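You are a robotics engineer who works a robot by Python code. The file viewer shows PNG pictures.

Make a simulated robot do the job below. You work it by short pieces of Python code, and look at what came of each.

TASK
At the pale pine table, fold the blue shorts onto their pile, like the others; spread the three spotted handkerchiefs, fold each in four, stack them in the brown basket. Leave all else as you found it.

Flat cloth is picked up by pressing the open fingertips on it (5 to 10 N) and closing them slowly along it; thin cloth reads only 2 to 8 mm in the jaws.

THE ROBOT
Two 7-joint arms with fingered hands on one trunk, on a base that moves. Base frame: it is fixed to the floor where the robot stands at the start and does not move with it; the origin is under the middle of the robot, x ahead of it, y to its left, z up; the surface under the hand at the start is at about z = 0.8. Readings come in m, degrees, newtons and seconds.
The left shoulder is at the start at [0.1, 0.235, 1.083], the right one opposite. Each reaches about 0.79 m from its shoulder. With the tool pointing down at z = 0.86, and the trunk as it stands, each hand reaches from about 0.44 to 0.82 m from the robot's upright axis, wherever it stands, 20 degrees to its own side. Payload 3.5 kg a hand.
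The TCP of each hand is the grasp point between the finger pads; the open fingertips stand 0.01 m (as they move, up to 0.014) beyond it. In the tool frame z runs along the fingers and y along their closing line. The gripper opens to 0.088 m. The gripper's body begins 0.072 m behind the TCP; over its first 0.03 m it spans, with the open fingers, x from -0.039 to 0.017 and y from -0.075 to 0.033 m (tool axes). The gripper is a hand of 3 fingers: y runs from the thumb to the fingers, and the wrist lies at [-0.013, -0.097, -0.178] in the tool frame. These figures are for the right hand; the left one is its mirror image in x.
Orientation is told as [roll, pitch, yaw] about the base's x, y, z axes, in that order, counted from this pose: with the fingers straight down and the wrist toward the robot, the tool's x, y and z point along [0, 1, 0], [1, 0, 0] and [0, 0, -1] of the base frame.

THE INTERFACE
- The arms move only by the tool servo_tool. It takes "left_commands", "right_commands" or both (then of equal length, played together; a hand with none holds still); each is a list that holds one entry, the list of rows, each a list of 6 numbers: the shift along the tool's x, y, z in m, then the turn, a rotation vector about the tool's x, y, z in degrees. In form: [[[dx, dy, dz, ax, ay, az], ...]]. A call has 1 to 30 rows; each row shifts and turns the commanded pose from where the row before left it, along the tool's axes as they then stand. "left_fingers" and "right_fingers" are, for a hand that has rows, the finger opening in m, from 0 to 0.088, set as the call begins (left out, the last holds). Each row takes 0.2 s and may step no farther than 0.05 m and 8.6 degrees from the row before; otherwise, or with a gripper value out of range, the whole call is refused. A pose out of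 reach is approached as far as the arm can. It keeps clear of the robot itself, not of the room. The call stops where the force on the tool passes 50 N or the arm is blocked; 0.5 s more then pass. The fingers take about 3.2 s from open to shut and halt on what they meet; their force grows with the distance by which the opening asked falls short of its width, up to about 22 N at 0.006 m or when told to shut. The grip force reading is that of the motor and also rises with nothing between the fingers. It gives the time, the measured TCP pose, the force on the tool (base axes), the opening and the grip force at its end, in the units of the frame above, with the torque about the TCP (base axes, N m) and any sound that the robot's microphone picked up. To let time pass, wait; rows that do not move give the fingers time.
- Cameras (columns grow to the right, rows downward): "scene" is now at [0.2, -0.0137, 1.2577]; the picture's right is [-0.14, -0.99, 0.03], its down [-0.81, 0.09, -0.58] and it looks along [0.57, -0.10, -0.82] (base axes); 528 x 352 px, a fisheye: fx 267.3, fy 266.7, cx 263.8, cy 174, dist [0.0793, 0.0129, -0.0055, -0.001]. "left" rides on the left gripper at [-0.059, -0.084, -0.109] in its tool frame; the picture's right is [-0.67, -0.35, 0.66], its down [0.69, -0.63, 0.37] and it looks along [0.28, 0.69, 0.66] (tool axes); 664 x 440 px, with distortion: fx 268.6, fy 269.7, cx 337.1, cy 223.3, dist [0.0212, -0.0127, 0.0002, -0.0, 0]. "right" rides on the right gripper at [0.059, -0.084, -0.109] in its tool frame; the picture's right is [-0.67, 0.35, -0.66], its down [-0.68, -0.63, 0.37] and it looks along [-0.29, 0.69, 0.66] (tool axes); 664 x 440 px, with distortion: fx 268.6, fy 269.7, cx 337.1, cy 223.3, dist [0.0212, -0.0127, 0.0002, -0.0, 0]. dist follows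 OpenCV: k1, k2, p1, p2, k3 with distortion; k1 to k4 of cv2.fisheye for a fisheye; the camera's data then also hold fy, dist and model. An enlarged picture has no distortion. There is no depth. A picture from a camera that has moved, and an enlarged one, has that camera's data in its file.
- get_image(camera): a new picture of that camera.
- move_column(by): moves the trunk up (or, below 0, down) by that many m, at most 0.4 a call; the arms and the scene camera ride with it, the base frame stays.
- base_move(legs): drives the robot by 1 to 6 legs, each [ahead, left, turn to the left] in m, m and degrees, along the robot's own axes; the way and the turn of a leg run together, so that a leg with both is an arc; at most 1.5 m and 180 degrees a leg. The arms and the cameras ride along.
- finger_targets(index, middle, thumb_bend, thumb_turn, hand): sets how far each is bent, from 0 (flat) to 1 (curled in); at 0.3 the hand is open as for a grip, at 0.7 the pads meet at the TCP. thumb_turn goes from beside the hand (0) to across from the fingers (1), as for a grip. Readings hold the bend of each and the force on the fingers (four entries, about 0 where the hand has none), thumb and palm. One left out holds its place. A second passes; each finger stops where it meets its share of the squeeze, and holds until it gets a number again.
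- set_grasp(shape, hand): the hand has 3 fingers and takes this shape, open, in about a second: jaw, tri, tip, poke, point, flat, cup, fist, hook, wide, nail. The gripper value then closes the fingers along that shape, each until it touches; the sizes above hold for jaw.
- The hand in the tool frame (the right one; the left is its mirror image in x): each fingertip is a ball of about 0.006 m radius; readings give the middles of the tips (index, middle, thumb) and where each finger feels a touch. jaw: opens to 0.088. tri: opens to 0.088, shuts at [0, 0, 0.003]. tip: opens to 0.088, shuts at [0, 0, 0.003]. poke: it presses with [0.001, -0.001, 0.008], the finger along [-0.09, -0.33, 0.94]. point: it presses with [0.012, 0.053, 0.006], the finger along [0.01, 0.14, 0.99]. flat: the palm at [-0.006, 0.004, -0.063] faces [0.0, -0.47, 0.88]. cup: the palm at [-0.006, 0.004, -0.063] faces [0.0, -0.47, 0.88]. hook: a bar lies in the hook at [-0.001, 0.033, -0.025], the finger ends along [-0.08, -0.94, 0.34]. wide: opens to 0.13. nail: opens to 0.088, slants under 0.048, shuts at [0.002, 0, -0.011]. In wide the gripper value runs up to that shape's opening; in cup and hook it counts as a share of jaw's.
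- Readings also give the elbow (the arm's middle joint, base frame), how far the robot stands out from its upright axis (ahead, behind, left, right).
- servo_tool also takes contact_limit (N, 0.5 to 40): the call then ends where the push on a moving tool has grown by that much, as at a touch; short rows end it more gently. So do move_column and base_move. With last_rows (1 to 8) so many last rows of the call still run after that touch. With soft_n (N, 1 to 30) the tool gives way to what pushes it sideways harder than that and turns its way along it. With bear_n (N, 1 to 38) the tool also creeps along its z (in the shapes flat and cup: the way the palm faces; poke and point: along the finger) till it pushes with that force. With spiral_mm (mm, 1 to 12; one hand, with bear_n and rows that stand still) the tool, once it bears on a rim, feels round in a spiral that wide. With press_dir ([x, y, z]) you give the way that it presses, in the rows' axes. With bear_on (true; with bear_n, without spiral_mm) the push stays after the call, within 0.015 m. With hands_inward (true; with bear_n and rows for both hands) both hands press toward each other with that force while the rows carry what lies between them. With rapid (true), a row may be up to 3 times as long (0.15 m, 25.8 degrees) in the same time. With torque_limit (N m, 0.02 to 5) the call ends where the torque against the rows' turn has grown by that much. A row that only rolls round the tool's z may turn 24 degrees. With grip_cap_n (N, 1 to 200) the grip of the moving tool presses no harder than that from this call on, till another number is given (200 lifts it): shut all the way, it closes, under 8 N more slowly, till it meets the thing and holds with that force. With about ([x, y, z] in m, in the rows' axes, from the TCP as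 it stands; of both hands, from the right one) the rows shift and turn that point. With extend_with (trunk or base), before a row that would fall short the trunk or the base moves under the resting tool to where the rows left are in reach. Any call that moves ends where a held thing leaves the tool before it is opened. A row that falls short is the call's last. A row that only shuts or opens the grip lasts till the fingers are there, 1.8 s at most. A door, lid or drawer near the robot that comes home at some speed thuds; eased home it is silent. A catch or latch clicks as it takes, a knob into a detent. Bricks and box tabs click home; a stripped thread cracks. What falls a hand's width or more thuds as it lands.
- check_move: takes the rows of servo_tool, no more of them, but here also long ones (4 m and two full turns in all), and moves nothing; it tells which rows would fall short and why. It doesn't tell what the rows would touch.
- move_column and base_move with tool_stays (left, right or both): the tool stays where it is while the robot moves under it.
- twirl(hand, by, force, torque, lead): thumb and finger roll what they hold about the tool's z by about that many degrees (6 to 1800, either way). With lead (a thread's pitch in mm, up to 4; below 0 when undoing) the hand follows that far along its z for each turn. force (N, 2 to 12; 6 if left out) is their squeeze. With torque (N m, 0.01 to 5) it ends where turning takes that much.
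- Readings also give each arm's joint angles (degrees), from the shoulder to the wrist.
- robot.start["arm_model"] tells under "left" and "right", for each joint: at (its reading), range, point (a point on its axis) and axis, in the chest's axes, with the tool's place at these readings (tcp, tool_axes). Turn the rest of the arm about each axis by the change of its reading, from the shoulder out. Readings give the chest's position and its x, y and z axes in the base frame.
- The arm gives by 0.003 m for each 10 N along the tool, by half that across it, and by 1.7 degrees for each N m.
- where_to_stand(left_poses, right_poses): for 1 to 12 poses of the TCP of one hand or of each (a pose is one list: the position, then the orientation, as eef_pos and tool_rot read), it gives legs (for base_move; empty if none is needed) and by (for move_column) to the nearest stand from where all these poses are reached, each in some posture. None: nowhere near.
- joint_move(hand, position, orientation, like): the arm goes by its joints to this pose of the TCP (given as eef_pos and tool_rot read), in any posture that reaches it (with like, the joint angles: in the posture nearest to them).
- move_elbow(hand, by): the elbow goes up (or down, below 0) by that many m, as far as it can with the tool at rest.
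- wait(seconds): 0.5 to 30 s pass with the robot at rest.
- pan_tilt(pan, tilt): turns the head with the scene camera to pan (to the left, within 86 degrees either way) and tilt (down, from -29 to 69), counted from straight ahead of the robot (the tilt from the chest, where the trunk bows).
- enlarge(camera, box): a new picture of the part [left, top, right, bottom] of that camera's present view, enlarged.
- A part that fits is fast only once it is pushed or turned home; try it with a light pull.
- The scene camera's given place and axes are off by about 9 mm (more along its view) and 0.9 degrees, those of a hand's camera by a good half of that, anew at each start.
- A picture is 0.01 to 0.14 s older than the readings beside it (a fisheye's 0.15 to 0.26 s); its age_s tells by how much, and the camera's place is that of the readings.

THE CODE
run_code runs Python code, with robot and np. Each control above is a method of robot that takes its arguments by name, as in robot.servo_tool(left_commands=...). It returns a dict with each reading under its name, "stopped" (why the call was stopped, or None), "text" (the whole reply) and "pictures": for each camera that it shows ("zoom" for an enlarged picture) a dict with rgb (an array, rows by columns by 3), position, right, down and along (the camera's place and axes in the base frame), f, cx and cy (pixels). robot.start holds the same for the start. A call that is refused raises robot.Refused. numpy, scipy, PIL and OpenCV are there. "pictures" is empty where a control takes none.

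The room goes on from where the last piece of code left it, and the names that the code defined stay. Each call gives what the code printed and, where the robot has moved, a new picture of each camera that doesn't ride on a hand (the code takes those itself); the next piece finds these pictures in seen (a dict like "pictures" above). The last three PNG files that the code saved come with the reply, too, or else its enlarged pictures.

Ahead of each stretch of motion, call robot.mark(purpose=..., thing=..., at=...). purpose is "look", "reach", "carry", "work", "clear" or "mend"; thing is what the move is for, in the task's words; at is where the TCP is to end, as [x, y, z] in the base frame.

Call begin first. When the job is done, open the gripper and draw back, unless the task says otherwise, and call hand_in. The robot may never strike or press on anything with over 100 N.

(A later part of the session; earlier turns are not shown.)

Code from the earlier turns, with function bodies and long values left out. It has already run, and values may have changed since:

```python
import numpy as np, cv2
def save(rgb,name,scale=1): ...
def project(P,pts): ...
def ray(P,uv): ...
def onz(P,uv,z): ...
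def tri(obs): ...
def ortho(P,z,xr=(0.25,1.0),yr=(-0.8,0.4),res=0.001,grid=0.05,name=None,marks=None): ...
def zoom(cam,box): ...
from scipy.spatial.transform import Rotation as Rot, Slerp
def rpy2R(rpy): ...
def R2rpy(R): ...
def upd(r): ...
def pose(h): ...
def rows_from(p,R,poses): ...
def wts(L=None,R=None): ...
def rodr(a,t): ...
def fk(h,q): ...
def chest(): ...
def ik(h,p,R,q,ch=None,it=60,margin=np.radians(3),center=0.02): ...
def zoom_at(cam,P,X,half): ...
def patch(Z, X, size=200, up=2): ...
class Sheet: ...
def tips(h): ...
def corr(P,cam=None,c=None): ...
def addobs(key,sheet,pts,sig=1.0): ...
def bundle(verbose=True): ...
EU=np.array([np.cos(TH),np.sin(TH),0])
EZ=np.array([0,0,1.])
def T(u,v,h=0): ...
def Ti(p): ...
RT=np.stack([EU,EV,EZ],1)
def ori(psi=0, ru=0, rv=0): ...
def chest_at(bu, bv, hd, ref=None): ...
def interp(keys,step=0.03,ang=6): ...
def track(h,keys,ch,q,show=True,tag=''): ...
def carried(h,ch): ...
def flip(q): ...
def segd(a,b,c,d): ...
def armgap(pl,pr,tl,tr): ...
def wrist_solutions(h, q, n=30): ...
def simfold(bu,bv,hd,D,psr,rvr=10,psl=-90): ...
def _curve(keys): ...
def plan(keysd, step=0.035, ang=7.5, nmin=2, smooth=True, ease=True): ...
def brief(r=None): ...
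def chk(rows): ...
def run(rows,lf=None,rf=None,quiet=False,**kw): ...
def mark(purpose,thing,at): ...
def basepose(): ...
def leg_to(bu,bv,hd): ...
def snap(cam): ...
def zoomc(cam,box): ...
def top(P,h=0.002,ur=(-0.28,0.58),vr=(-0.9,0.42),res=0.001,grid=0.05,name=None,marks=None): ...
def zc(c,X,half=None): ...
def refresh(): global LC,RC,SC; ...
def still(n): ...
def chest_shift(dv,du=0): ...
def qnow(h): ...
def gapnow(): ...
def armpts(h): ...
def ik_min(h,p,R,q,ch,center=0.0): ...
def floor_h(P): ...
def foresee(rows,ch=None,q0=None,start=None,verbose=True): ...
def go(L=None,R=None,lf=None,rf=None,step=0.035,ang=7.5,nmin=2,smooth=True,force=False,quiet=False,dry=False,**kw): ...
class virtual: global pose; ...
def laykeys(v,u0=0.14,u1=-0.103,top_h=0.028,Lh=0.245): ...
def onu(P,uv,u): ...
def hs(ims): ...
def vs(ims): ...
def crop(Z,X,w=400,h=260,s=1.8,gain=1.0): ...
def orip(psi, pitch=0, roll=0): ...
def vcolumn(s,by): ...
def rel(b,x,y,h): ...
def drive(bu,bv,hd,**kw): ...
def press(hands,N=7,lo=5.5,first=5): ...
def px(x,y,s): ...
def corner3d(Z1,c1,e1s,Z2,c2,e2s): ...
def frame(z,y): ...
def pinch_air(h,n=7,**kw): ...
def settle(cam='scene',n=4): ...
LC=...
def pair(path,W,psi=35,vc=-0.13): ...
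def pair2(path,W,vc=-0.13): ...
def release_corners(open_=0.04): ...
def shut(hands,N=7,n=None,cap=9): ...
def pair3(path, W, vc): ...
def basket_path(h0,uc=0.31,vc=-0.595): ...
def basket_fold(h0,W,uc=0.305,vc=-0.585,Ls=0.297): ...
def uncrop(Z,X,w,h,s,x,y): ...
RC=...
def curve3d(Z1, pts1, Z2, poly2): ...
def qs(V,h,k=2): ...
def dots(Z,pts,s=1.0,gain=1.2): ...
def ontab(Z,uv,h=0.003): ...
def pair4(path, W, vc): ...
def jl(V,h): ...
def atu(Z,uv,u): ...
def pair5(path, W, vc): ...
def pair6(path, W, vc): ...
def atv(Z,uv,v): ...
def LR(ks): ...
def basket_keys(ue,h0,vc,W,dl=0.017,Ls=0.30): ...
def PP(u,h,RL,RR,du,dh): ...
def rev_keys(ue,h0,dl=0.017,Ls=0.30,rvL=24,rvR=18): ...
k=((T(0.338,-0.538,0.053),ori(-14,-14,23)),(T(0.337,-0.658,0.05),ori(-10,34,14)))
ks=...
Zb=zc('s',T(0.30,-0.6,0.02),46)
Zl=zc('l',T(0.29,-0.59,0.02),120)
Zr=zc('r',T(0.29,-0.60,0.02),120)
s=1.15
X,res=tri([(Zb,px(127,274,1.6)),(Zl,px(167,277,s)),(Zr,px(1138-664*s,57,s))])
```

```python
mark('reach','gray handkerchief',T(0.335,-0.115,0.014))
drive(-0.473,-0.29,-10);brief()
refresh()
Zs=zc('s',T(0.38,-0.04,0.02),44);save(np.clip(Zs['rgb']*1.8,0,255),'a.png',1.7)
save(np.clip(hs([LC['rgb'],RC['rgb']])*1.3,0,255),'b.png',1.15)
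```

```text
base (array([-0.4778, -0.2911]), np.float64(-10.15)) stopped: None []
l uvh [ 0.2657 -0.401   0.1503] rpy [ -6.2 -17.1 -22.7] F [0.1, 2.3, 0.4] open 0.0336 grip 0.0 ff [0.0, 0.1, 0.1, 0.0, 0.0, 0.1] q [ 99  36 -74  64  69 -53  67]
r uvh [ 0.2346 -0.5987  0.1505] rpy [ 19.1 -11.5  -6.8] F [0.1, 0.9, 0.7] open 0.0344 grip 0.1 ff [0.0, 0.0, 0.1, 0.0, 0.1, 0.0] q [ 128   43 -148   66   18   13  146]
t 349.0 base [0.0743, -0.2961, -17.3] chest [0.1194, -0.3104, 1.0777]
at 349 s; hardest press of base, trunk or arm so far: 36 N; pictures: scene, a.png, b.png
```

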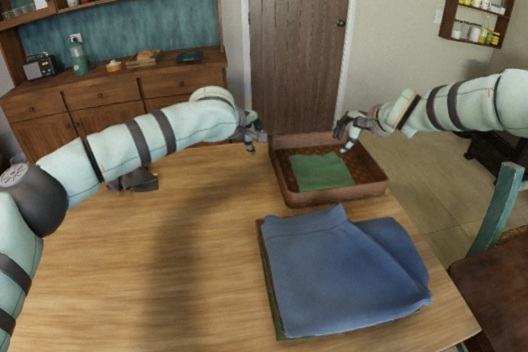

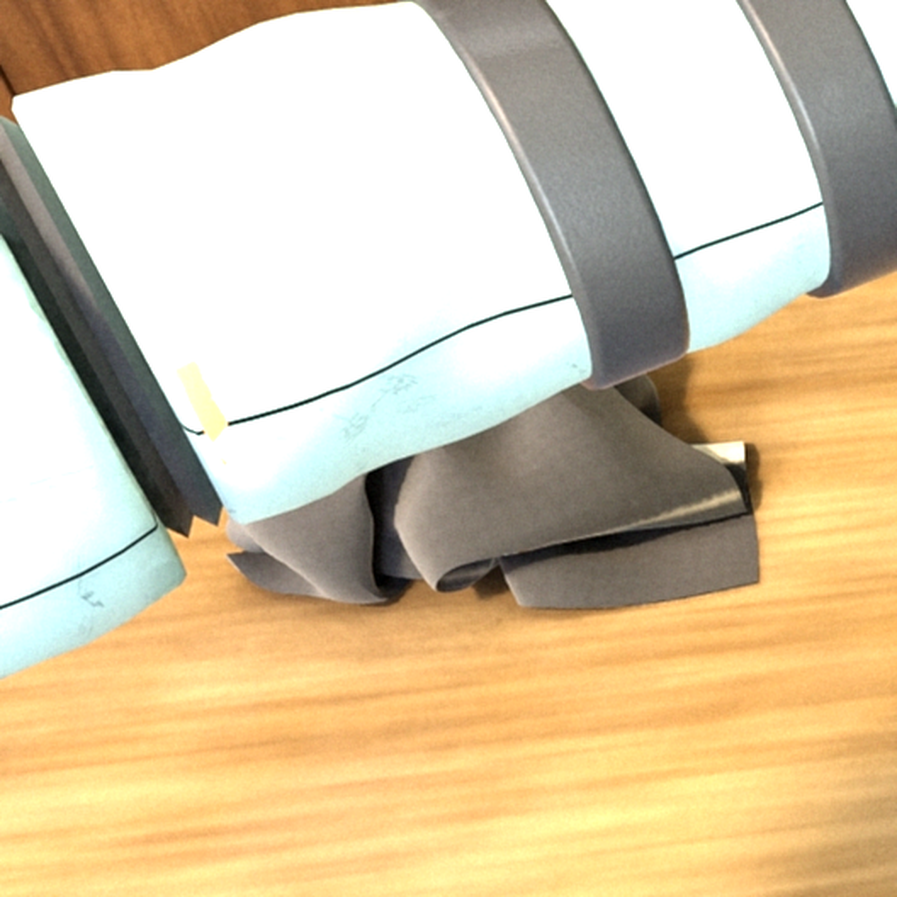

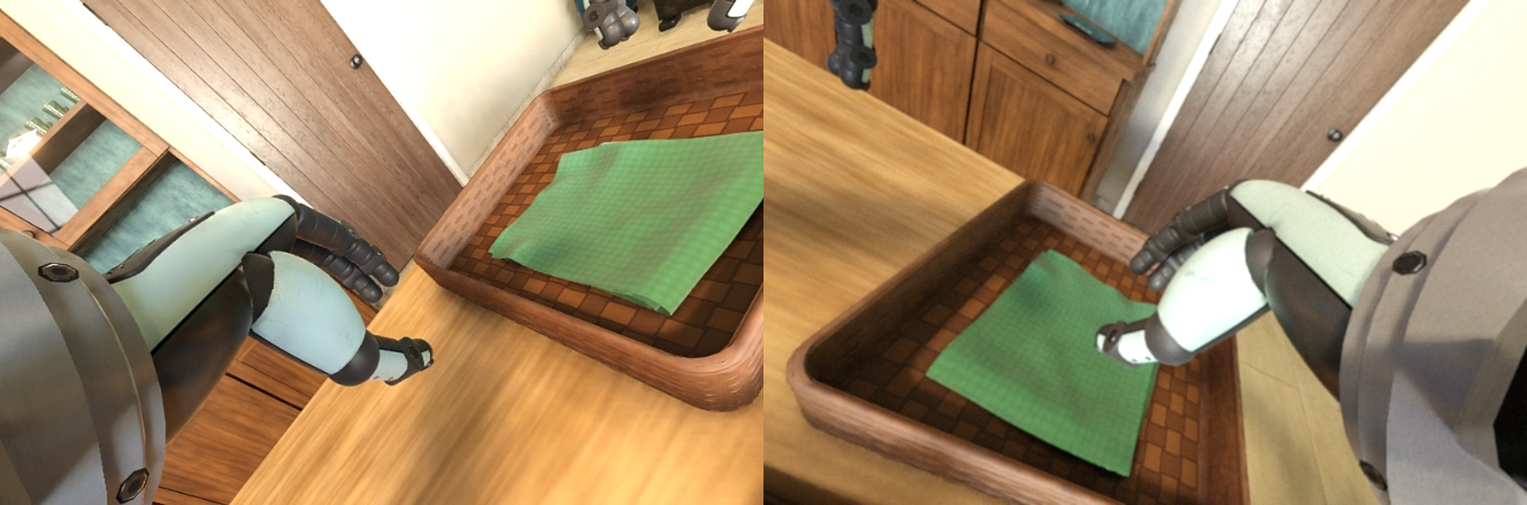

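```python
Zl=zc('l',T(0.30,-0.52,0.01),110);Zr=zc('r',T(0.30,-0.66,0.01),100)
save(np.clip(hs([Zl['rgb'],Zr['rgb']])*1.4,0,255),'b.png',1.15)
print([np.round(ontab(Zs,px(x,y,1.7),0.002),3).tolist() for x,y in [(758,582),(753,515),(745,443),(522,606),(640,605),(500,558),(620,540)]])
```

```text
[[0.315, -0.134, 0.002], [0.35, -0.127, 0.002], [0.391, -0.119, 0.002], [0.316, -0.061, 0.002], [0.31, -0.098, 0.002], [0.342, -0.048, 0.002], [0.344, -0.086, 0.002]]
at 349 s; hardest press of base, trunk or arm so far: 36 N; pictures: b.png
```

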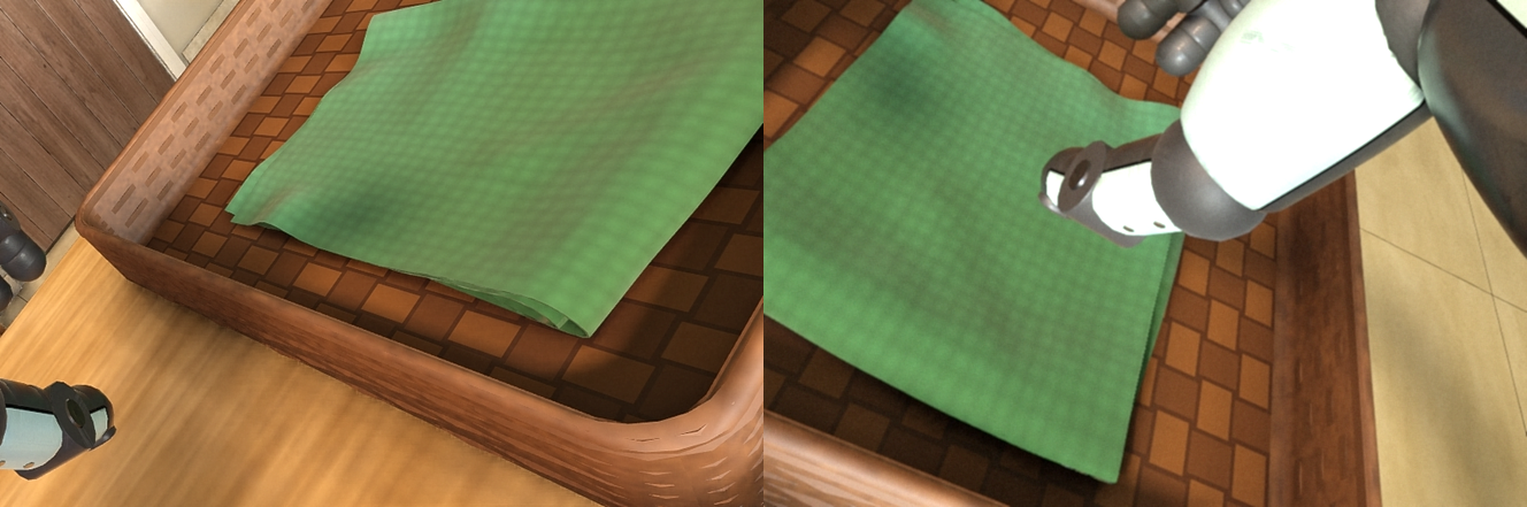

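```python
(bu,bv),bh=basepose();b=(bu,bv,bh)
Lk=[(T(0.275,-0.11,0.095),orip(-15,12))]
Rk=[(rel(b,0.53,-0.20,0.20),orip(40+bh,45))]
V=virtual();V.go(L=Lk,R=Rk);print(jl(V,'left'),jl(V,'right'))
go(L=Lk,R=Rk,lf=0.03,rf=0.028)
refresh()
Zs=zc('s',T(0.38,-0.04,0.02),44);Zl=zc('l',T(0.37,-0.05,0.02),110)
save(np.clip(Zs['rgb']*1.5,0,255),'a.png',1.7);save(np.clip(Zl['rgb']*1.5,0,255),'b.png',1.9)
```

```text
foresee {'left': {'arm': 0.249, 'cam': 0.161, 'err': np.float64(0.0), 'q': [86, 70, -75, 81, 75, -45, 53], 'elb': [-0.08, 0.1, 0.29]}, 'right': {'arm': 0.197, 'cam': 0.158, 'err': np.float64(0.0), 'q': [98, 100, -98, 130, -51, -19, 156], 'elb': [-0.38, -0.83, 0.36]}} gap 0.130
{'len': 34, 'mx': 4, 'j4': 63, 'j6': (-52, -45), 'err': 0.0} {'len': 82, 'mx': 11, 'j4': 67, 'j6': (-18, 11), 'err': 0.0}
l uvh [ 0.2753 -0.1091  0.0944] rpy [  0.2 -12.2 -15.1] F [-0.3, 0.9, 1.5] open 0.0316 grip 0.0 ff [0.1, 0.0, 0.1, 0.1, 0.0, 0.0] q [ 85  70 -74  81  75 -45  53]
r uvh [ 0.0087 -0.5814  0.2   ] rpy [  0.  -44.7  29.5] F [1.2, 1.9, 0.2] open 0.0283 grip 0.1 ff [0.1, 0.0, 0.0, 0.0, 0.0, 0.0] q [ 88 101 -86 130 -45 -17 148]
t 351.8 base [0.0743, -0.2962, -17.4] chest [0.1179, -0.3097, 1.0788]
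   left joints allow a turn about the tool's z of : [10.0, -110.0]
   right joints allow a turn about the tool's z of : [80.0, 0.0]
   hardest press of base, trunk or arm so far : 36 N
   stops so far : 2
at 352 s; hardest press of base, trunk or arm so far: 36 N; pictures: scene, a.png, b.png
```

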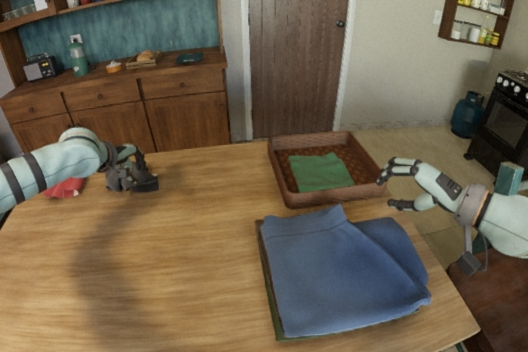

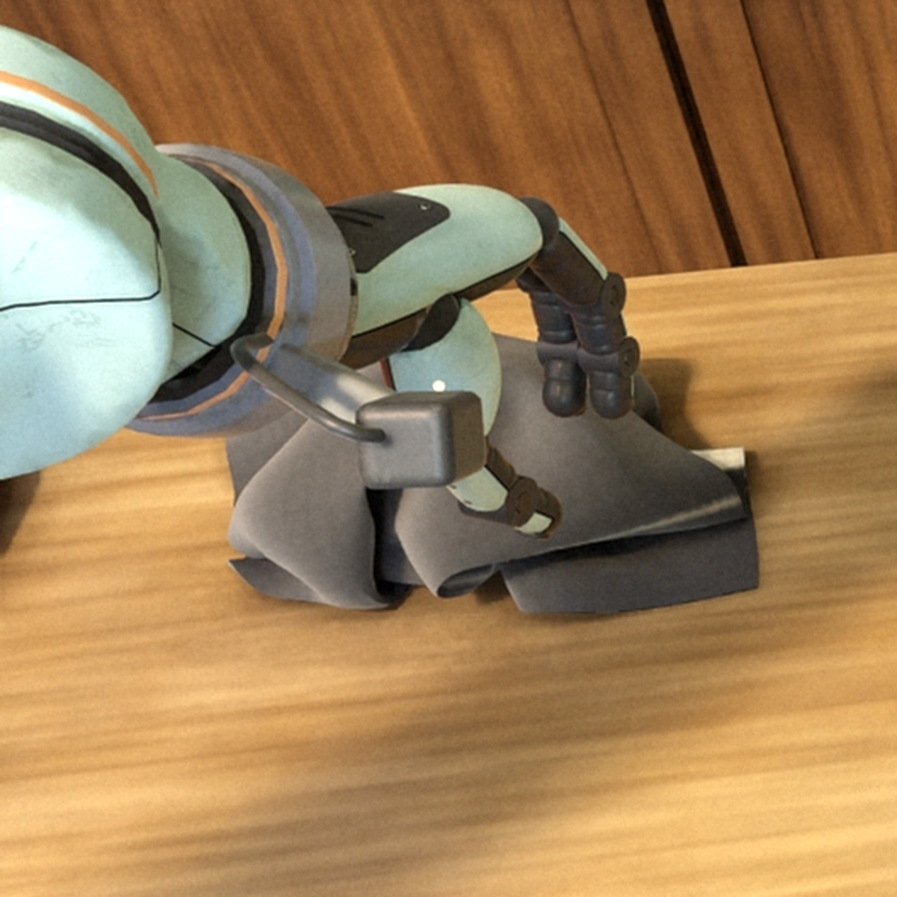

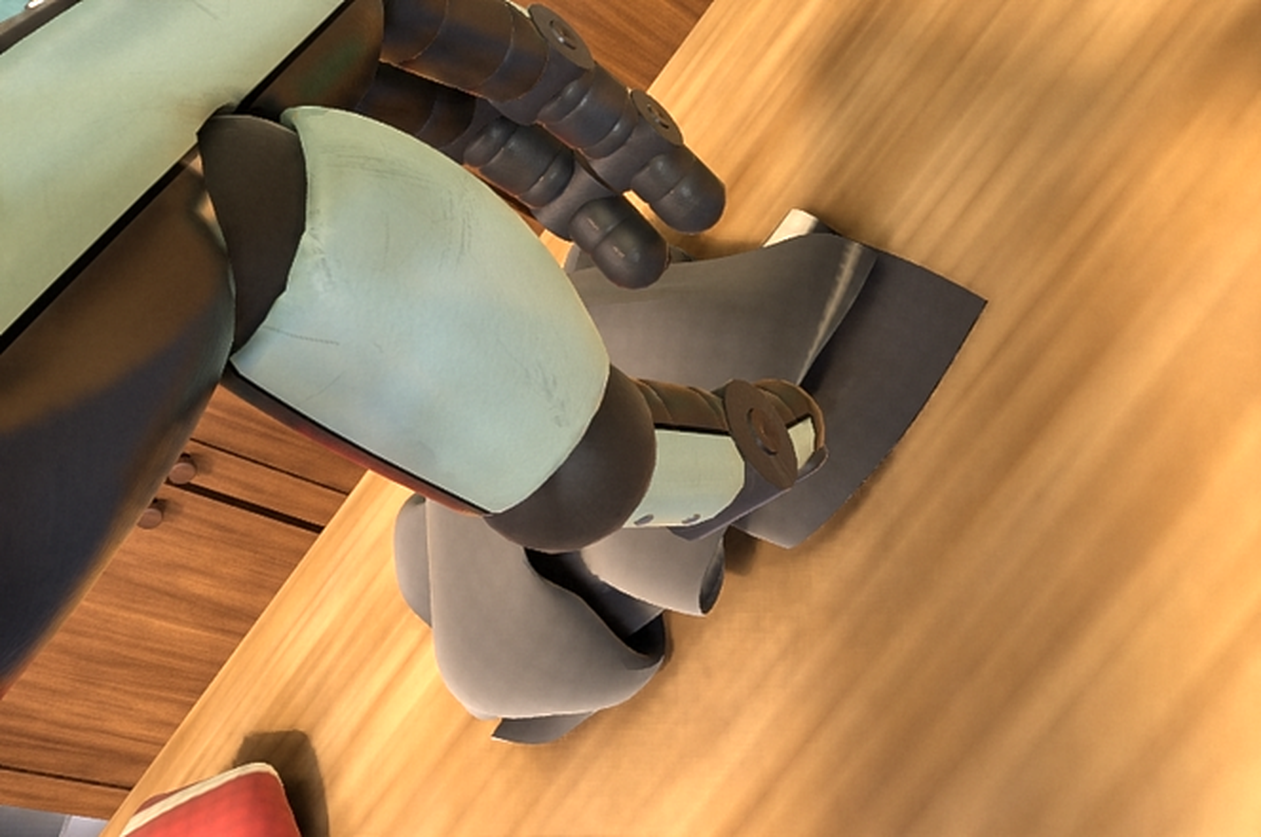

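```python
Cg,res=tri([(Zs,px(229,560,1.7)),(Zl,px(493,738,1.9))]);print('left tip',Ti(Cg),res)
C2,res=tri([(Zs,px(758,588,1.7)),(Zl,px(987,301,1.9))]);print('flat corner',Ti(C2),res)
for o_ in curve3d(Zl,[px(x,y,1.9) for x,y in [(960,345),(925,405),(885,460),(835,515),(792,548)]],Zs,[px(x,y,1.7) for x,y in [(758,588),(690,601),(620,611),(560,614),(522,611)]]): print('edge',o_)
Za=zc('s',Cg,22);Zb=zc('l',Cg,36)
save(np.clip(hs([Za['rgb'],Zb['rgb']])*1.6,0,255),'a.png',1.25)
```

```text
left tip [0.3503 0.0362 0.009 ] [array([0.2, 0.2]), array([-0.3, -0.1])]
flat corner [ 0.3139 -0.1335  0.0029] [array([ 0.7, -1.2]), array([0.6, 1.6])]
edge (array([ 0.3163, -0.122 , -0.0007]), 0.2)
edge (array([ 0.3118, -0.1068,  0.0015]), 0.3)
edge (array([ 0.3118, -0.0912,  0.0009]), 0.2)
edge (array([ 0.3128, -0.074 ,  0.0016]), 0.1)
edge (array([ 0.3185, -0.0599, -0.0004]), 0.3)
at 352 s; hardest press of base, trunk or arm so far: 36 N; pictures: a.png
```

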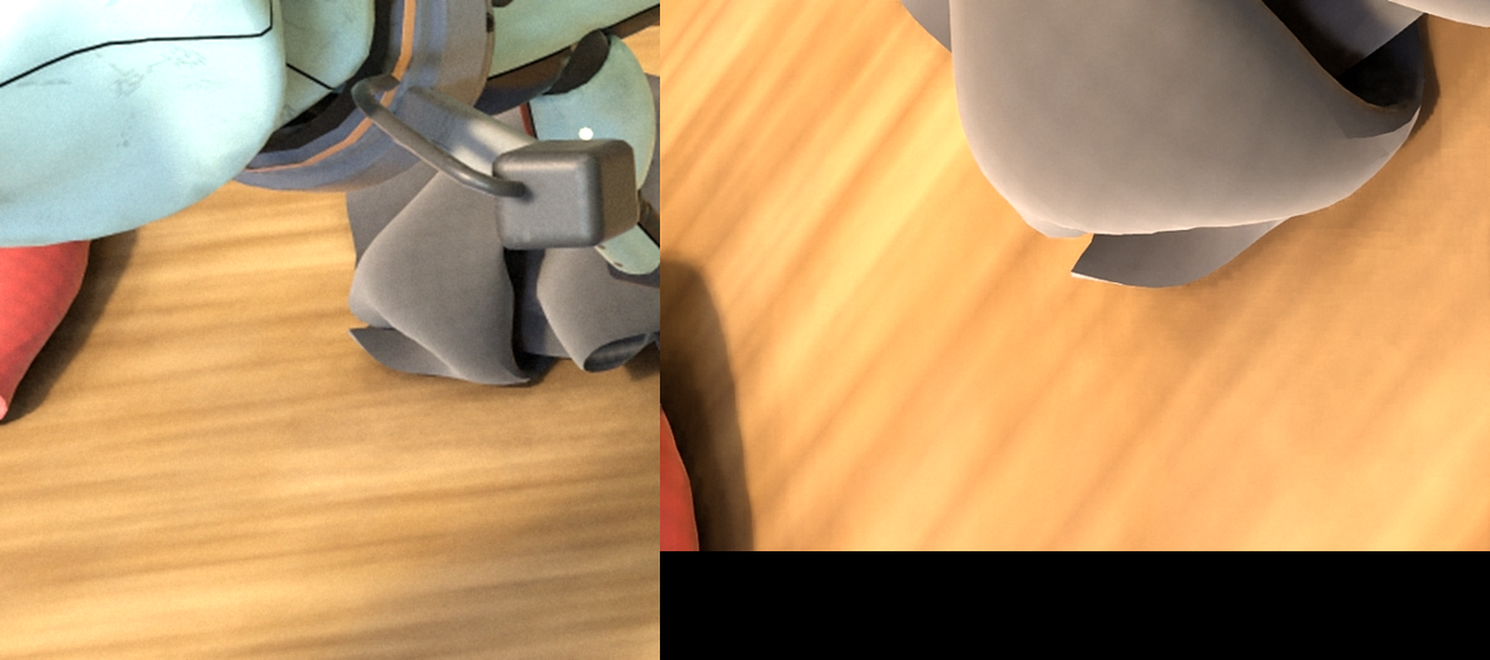

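```python
Rg=orip(-72,2);G=T(0.3255,-0.098,0.0135)
mark('reach','gray handkerchief',G)
V=virtual();V.go(L=[(G+0.035*EZ-0.012*EU,orip(-62,4)),(G,Rg)]);print(jl(V,'left'))
go(L=[(G+0.035*EZ-0.012*EU,orip(-62,4)),(G,Rg)],lf=0.038,step=0.025)
print(Ti(tips('left')))
press(['left'],7)
shut(['left'],7,cap=9)
refresh()
Zs=zc('s',G,30);Zl=zc('l',G,70)
save(np.clip(hs([Zs['rgb'],Zl['rgb']])*1.5,0,255),'a.png',1.25)
```

```text
foresee {'left': {'arm': 0.193, 'cam': 0.12, 'err': np.float64(0.039), 'q': [86, 43, -72, 18, 152, -74, -60], 'elb': [-0.04, -0.02, 0.24]}, 'right': {'arm': 0.198, 'cam': 0.158, 'err': np.float64(0.0), 'q': [88, 100, -86, 130, -46, -17, 149], 'elb': [-0.38, -0.83, 0.35]}} gap 0.370
{'len': 122, 'mx': 23, 'j4': 17, 'j6': (-75, -41), 'err': 0.039}
11 rows: left hand would fall short: row 8, 9, 10, 11 (row 8: the arm is stretched; short by 0.011 m and 5.0 degrees; the last pose is in reach with the trunk moved by -0.15 m; with extend_with the robot looks for a place from which the rows are in reach)
Traceback (most recent call last):
  File "code156", line 4, in <module>
    go(L=[(G+0.035*EZ-0.012*EU,orip(-62,4)),(G,Rg)],lf=0.038,step=0.025)
    ~~^^^^^^^^^^^^^^^^^^^^^^^^^^^^^^^^^^^^^^^^^^^^^^^^^^^^^^^^^^^^^^^^^^
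  File "code31", line 47, in go
    if not(ok and ok2) and not force: raise RuntimeError('not run: reach or clearance')
                                      ^^^^^^^^^^^^^^^^^^^^^^^^^^^^^^^^^^^^^^^^^^^^^^^^^
RuntimeError: not run: reach or clearance
at 352 s; hardest press of base, trunk or arm so far: 36 N; pictures: scene
```

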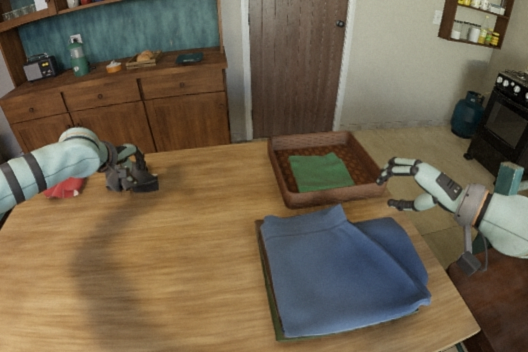

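```python
for ps_,rv_ in[(-75,15),(-75,22),(-65,15),(-60,12)]:
    a=np.radians(ps_);axis=RT@np.array([np.cos(a),np.sin(a),0]);Rg=Rot.from_rotvec(np.radians(rv_)*axis).as_matrix()@orip(ps_,1)
    V=virtual();V.go(L=[(G+0.035*EZ-0.015*EU,Rg),(G,Rg)],verbose=False);print(ps_,rv_,np.round(RT.T@Rg[:,2],2),jl(V,'left'))
```

```text
-75 15 [ 0.25  0.05 -0.97] {'len': 146, 'mx': 17, 'j4': 13, 'j6': (-75, -40), 'err': 0.017}
-75 22 [ 0.37  0.08 -0.93] {'len': 139, 'mx': 17, 'j4': 11, 'j6': (-66, -38), 'err': 0.002}
-65 15 [ 0.24  0.09 -0.97] {'len': 125, 'mx': 18, 'j4': 10, 'j6': (-66, -41), 'err': 0.005}
-60 12 [ 0.19  0.09 -0.98] {'len': 121, 'mx': 17, 'j4': 6, 'j6': (-65, -41), 'err': 0.007}
at 352 s; hardest press of base, trunk or arm so far: 36 N; pictures: none, as the robot has not moved
```

```python
Za=zc('s',T(0.355,-0.10,0.015),24);Zb=zc('l',T(0.36,-0.10,0.015),42)
save(np.clip(hs([Za['rgb'],Zb['rgb']])*1.8,0,255),'a.png',1.25)
for o_ in curve3d(Zl,[px(x,y,1.9) for x,y in [(877,257),(860,290),(835,330),(805,375)]],Zs,[px(x,y,1.7) for x,y in [(745,517),(700,527),(640,536),(560,550),(500,565)]]): print('lip',o_)
for o_ in curve3d(Zl,[px(x,y,1.9) for x,y in [(877,257),(850,240),(820,234),(780,243),(720,258)]],Zs,[px(x,y,1.7) for x,y in [(745,517),(738,490),(722,468),(690,450),(640,415)]]): print('right edge',o_)
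```

```text
lip (array([ 0.3475, -0.1256,  0.0067]), 1.9)
lip (array([ 0.3481, -0.1162,  0.0039]), 0.2)
lip (array([ 0.3464, -0.1044,  0.004 ]), 0.2)
lip (array([ 0.3442, -0.091 ,  0.0049]), 0.0)
right edge (array([ 0.3453, -0.1258,  0.0087]), 0.1)
right edge (array([ 0.3489, -0.1252,  0.0158]), 0.2)
right edge (array([ 0.3516, -0.122 ,  0.0223]), 0.2)
right edge (array([ 0.3568, -0.1141,  0.0265]), 0.1)
right edge (array([ 0.3695, -0.1006,  0.0292]), 0.1)
at 352 s; hardest press of base, trunk or arm so far: 36 N; pictures: a.png
```

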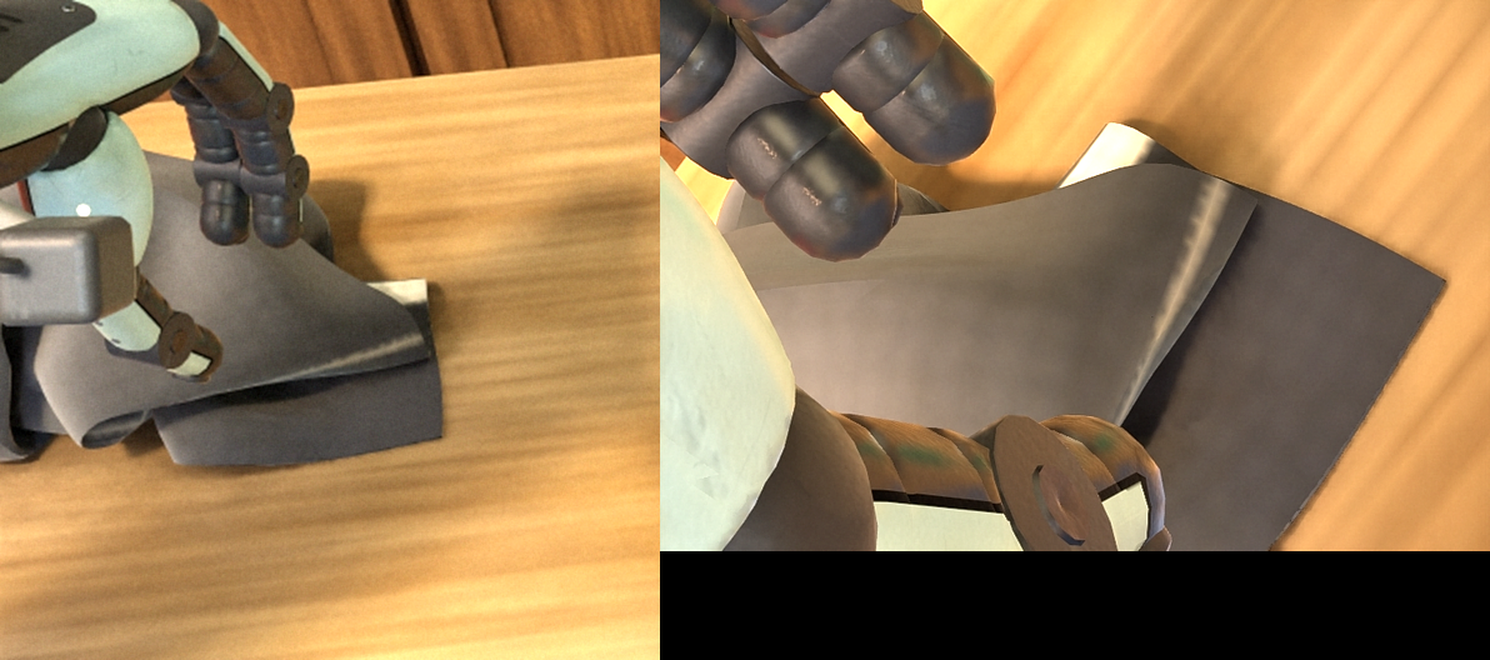

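```python
G=T(0.359,-0.104,0.0195);Rg=orip(-18,16)
ks=[(G+0.04*EZ-0.012*EU,Rg),(G,Rg)]
V=virtual();V.go(L=ks);print(jl(V,'left'))
mark('reach','gray handkerchief',G)
go(L=ks,lf=0.034,step=0.022)
print(Ti(tips('left')))
pinch_air('left',8,grip_cap_n=9)
refresh()
Zs=zc('s',G,30);Zl=zc('l',G,70)
save(np.clip(hs([Zs['rgb'],Zl['rgb']])*1.5,0,255),'a.png',1.25)
```

```text
foresee {'left': {'arm': 0.164, 'cam': 0.101, 'err': np.float64(0.0), 'q': [80, 46, -67, 37, 97, -30, 4], 'elb': [-0.05, 0.0, 0.22]}, 'right': {'arm': 0.198, 'cam': 0.158, 'err': np.float64(0.0), 'q': [88, 100, -86, 130, -46, -17, 149], 'elb': [-0.38, -0.83, 0.35]}} gap 0.370
{'len': 43, 'mx': 13, 'j4': 36, 'j6': (-42, -29), 'err': 0.0}
l uvh [ 0.359  -0.1047  0.0194] rpy [ -0.2 -15.9 -17.6] F [1.3, 1.4, 1.1] open 0.0351 grip 0.0 ff [0.0, 0.1, 0.1, 0.0, 0.1, 0.1] q [ 80  48 -67  40  94 -30   8]
r uvh [ 0.0086 -0.5816  0.2   ] rpy [  0.1 -44.7  29.5] F [1.2, 2.0, 0.2] open 0.0283 grip 0.0 ff [0.0, 0.1, 0.1, 0.0, 0.1, 0.1] q [ 88 101 -86 130 -45 -17 148]
t 354.5 base [0.0743, -0.2962, -17.4] chest [0.1179, -0.3099, 1.0788]
   left joints allow a turn about the tool's z of : [0.0, 0.0]
   hardest press of base, trunk or arm so far : 36 N
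   stops so far : 2
[[ 0.3798 -0.1162  0.023 ]
 [ 0.3836 -0.1037  0.0226]
 [ 0.3371 -0.0983  0.0109]]
left grip 9.2 gap 0.0097 dist [0.0124 0.0134] [[-0.0059, 0.0018, 0.0038], [0.0102, -0.001, 0.0038], [-0.0003, -0.0093, 0.0034]] None
at 358 s; hardest press of base, trunk or arm so far: 36 N; pictures: scene, a.png
```

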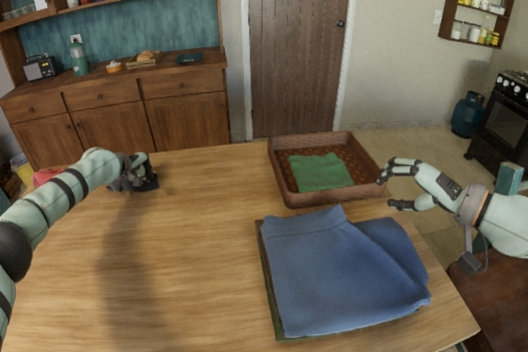

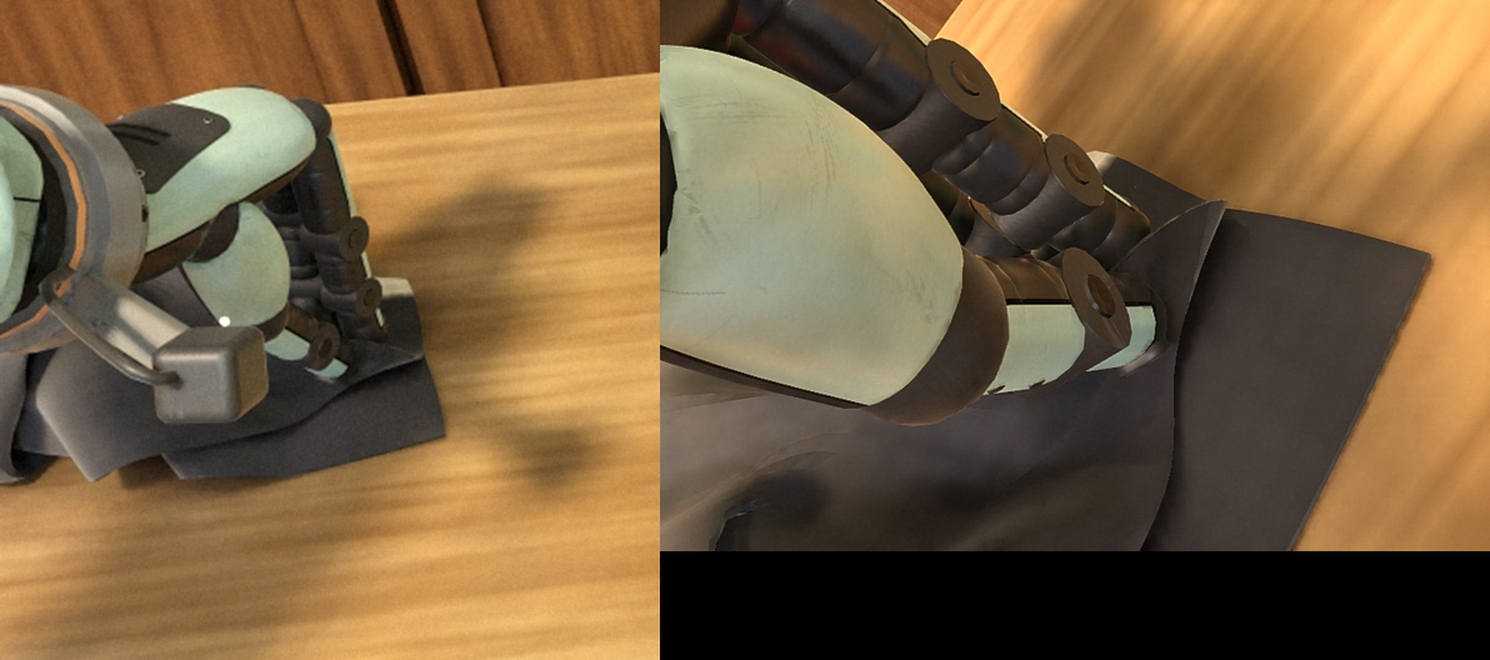

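```python
(bu,bv),bh=basepose();b=(bu,bv,bh)
ks=[(T(0.33,-0.10,0.12),orip(-20,20)),(rel(b,0.66,0.15,0.34),orip(-25+bh,35)),(rel(b,0.585,0.07,0.47),orip(-28+bh,45))]
mark('carry','gray handkerchief',T(0.10,-0.06,0.47))
go(L=ks,step=0.035,quiet=True)
P=snap('scene');save(P['rgb'],'a.png',1.5);brief()
```

```text
l uvh [ 0.1091 -0.3252  0.4691] rpy [  0.  -45.1 -38.6] F [0.8, 3.3, 0.4] open 0.0 grip 8.3 ff [0.1, 0.0, 0.1, 0.1, 0.1, 0.0] q [116  70 -58 108  76 -61  72]
r uvh [ 0.0079 -0.5815  0.2003] rpy [ -0.2 -45.   29.8] F [1.1, 0.8, -0.1] open 0.0283 grip 0.1 ff [0.0, 0.0, 0.0, 0.0, 0.1, 0.1] q [ 88 101 -86 131 -45 -17 149]
t 363.5 base [0.0743, -0.2962, -17.4] chest [0.1178, -0.3101, 1.0775]
at 364 s; hardest press of base, trunk or arm so far: 36 N; pictures: scene, a.png
```

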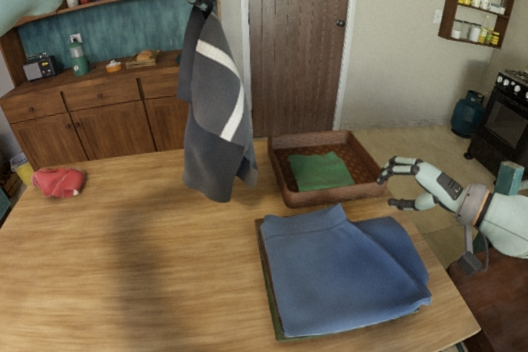

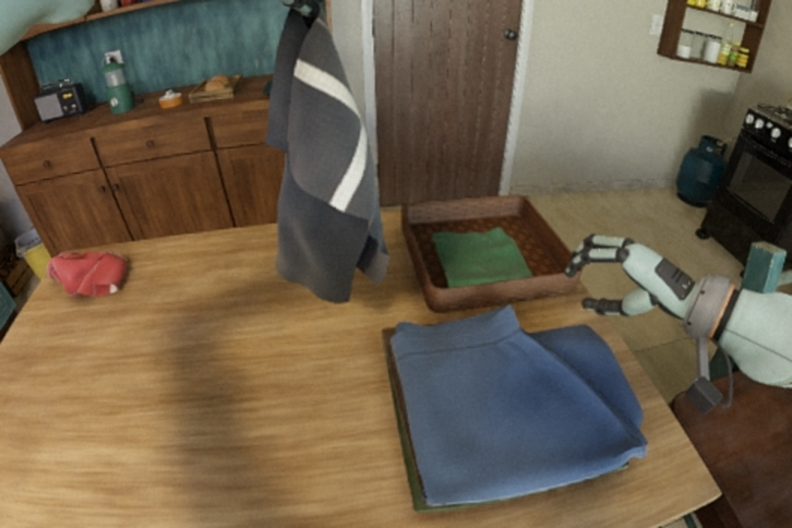

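```python
drive(-0.485,-0.13,0);brief()
refresh()
X=T(0.10,-0.07,0.24)
Za=zc('s',X,110);Zb=zc('r',X,150)
save(np.clip(Za['rgb']*1.4,0,255),'a.png',1.7);save(np.clip(Zb['rgb']*1.4,0,255),'b.png',1.7)
```

```text
base (array([-0.486 , -0.1291]), np.float64(0.25)) stopped: None []
l uvh [ 0.0971 -0.0575  0.4693] rpy [ -0.1 -45.1 -28.2] F [1.2, 1.0, 1.6] open 0.0 grip 8.9 ff [0.0, 0.0, 0.0, 0.0, 0.1, 0.1] q [116  70 -58 108  76 -61  72]
r uvh [ 0.0435 -0.3283  0.201 ] rpy [ -0.3 -45.   40.2] F [0.3, 0.2, 0.2] open 0.0283 grip 0.2 ff [0.1, 0.1, 0.0, 0.1, 0.0, 0.0] q [ 88 101 -86 131 -45 -17 149]
t 367.8 base [0.0863, -0.1343, -6.9] chest [0.1314, -0.1405, 1.0776]
at 369 s; hardest press of base, trunk or arm so far: 36 N; pictures: scene, a.png, b.png
```

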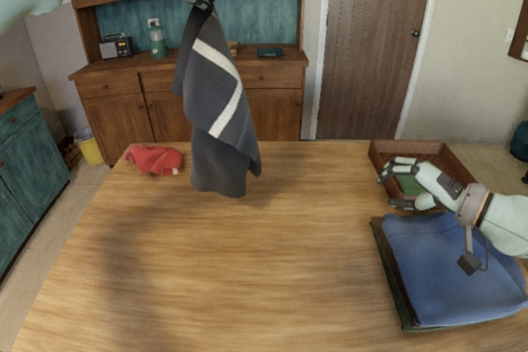

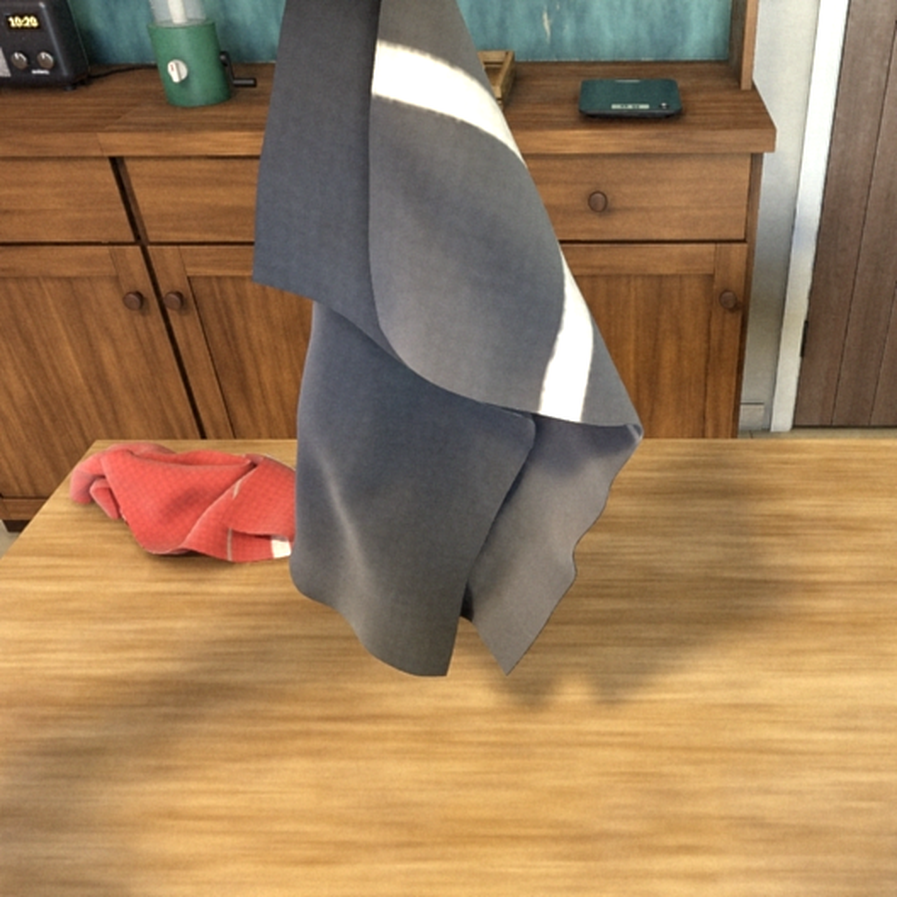

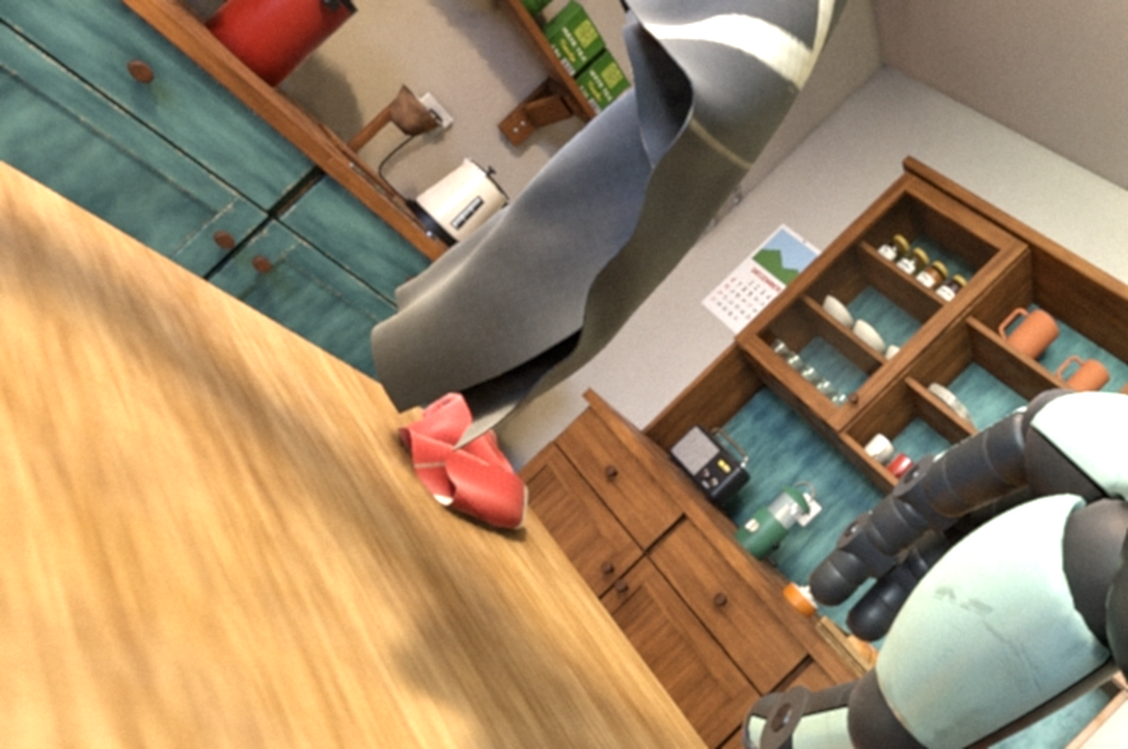

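```python
refresh()
X=T(0.12,-0.11,0.14)
Za=zc('s',X,55);Zb=zc('r',X,80);Za2=zc('s',X,55)
print(np.abs(Za['rgb'].astype(float)-Za2['rgb']).mean())
save(np.clip(Za['rgb']*1.3,0,255),'a.png',1.6);save(np.clip(Zb['rgb']*1.4,0,255),'b.png',1.6)
```

```text
3.0921848695286194
at 372 s; hardest press of base, trunk or arm so far: 36 N; pictures: a.png, b.png
```

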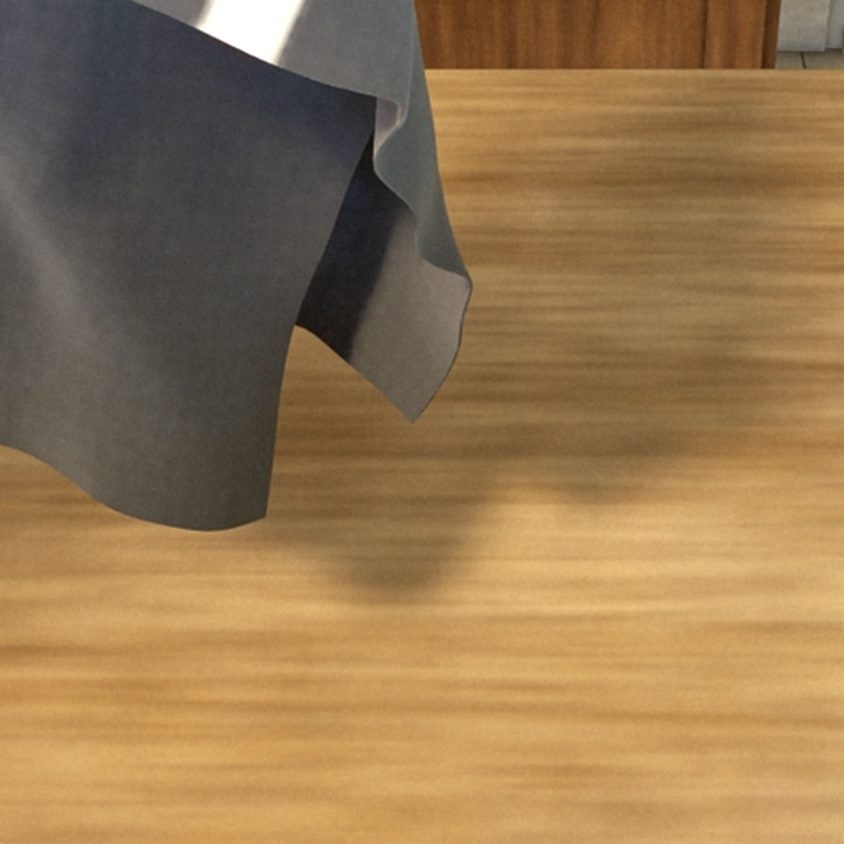

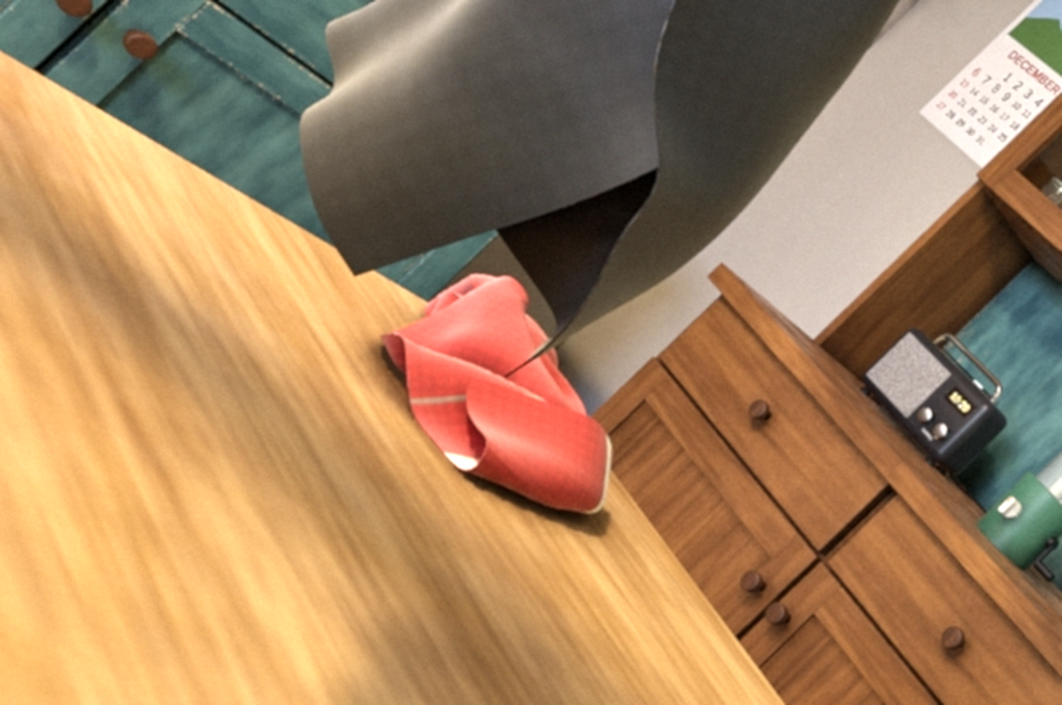

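```python
C1,ds1,bis1,n1=corner3d(Za,px(265,517,1.6),[px(281,385,1.6),px(200,531,1.6)],Zb,px(355,274,1.6),[px(480,233,1.6),px(320,215,1.6)])
C2,res=tri([(Za,px(413,422,1.6)),(Zb,px(505,376,1.6))]);print(Ti(C2),res)
Za2=zc('s',X,55);Zb2=zc('r',X,80);Zw=zc('s',T(0.1,-0.06,0.28),120);Zl=snap('left')
print(np.abs(Za['rgb'].astype(float)-Za2['rgb']).mean())
save(np.clip(hs([Za2['rgb'],Zw['rgb']])*1.3,0,255),'a.png',1.4);save(np.clip(hs([Zb2['rgb'],Zl['rgb']])*1.4,0,255),'b.png',1.15)
```

```text
edge [ 0.3826 -0.147   0.9122] cond 0.76
edge [-0.5918  0.7317  0.3383] cond 0.36
corner [ 0.1013 -0.0686  0.1229] [array([-0. ,  0.1]), array([0.2, 0. ])] angle 91 bis [-0.1498  0.4188  0.8956] n [-0.7174 -0.6694  0.193 ]
[ 0.1257 -0.1049  0.1312] [array([-1.3,  4.1]), array([ 4.8, -0.1])]
2.466571491429446
at 374 s; hardest press of base, trunk or arm so far: 36 N; pictures: a.png, b.png
```

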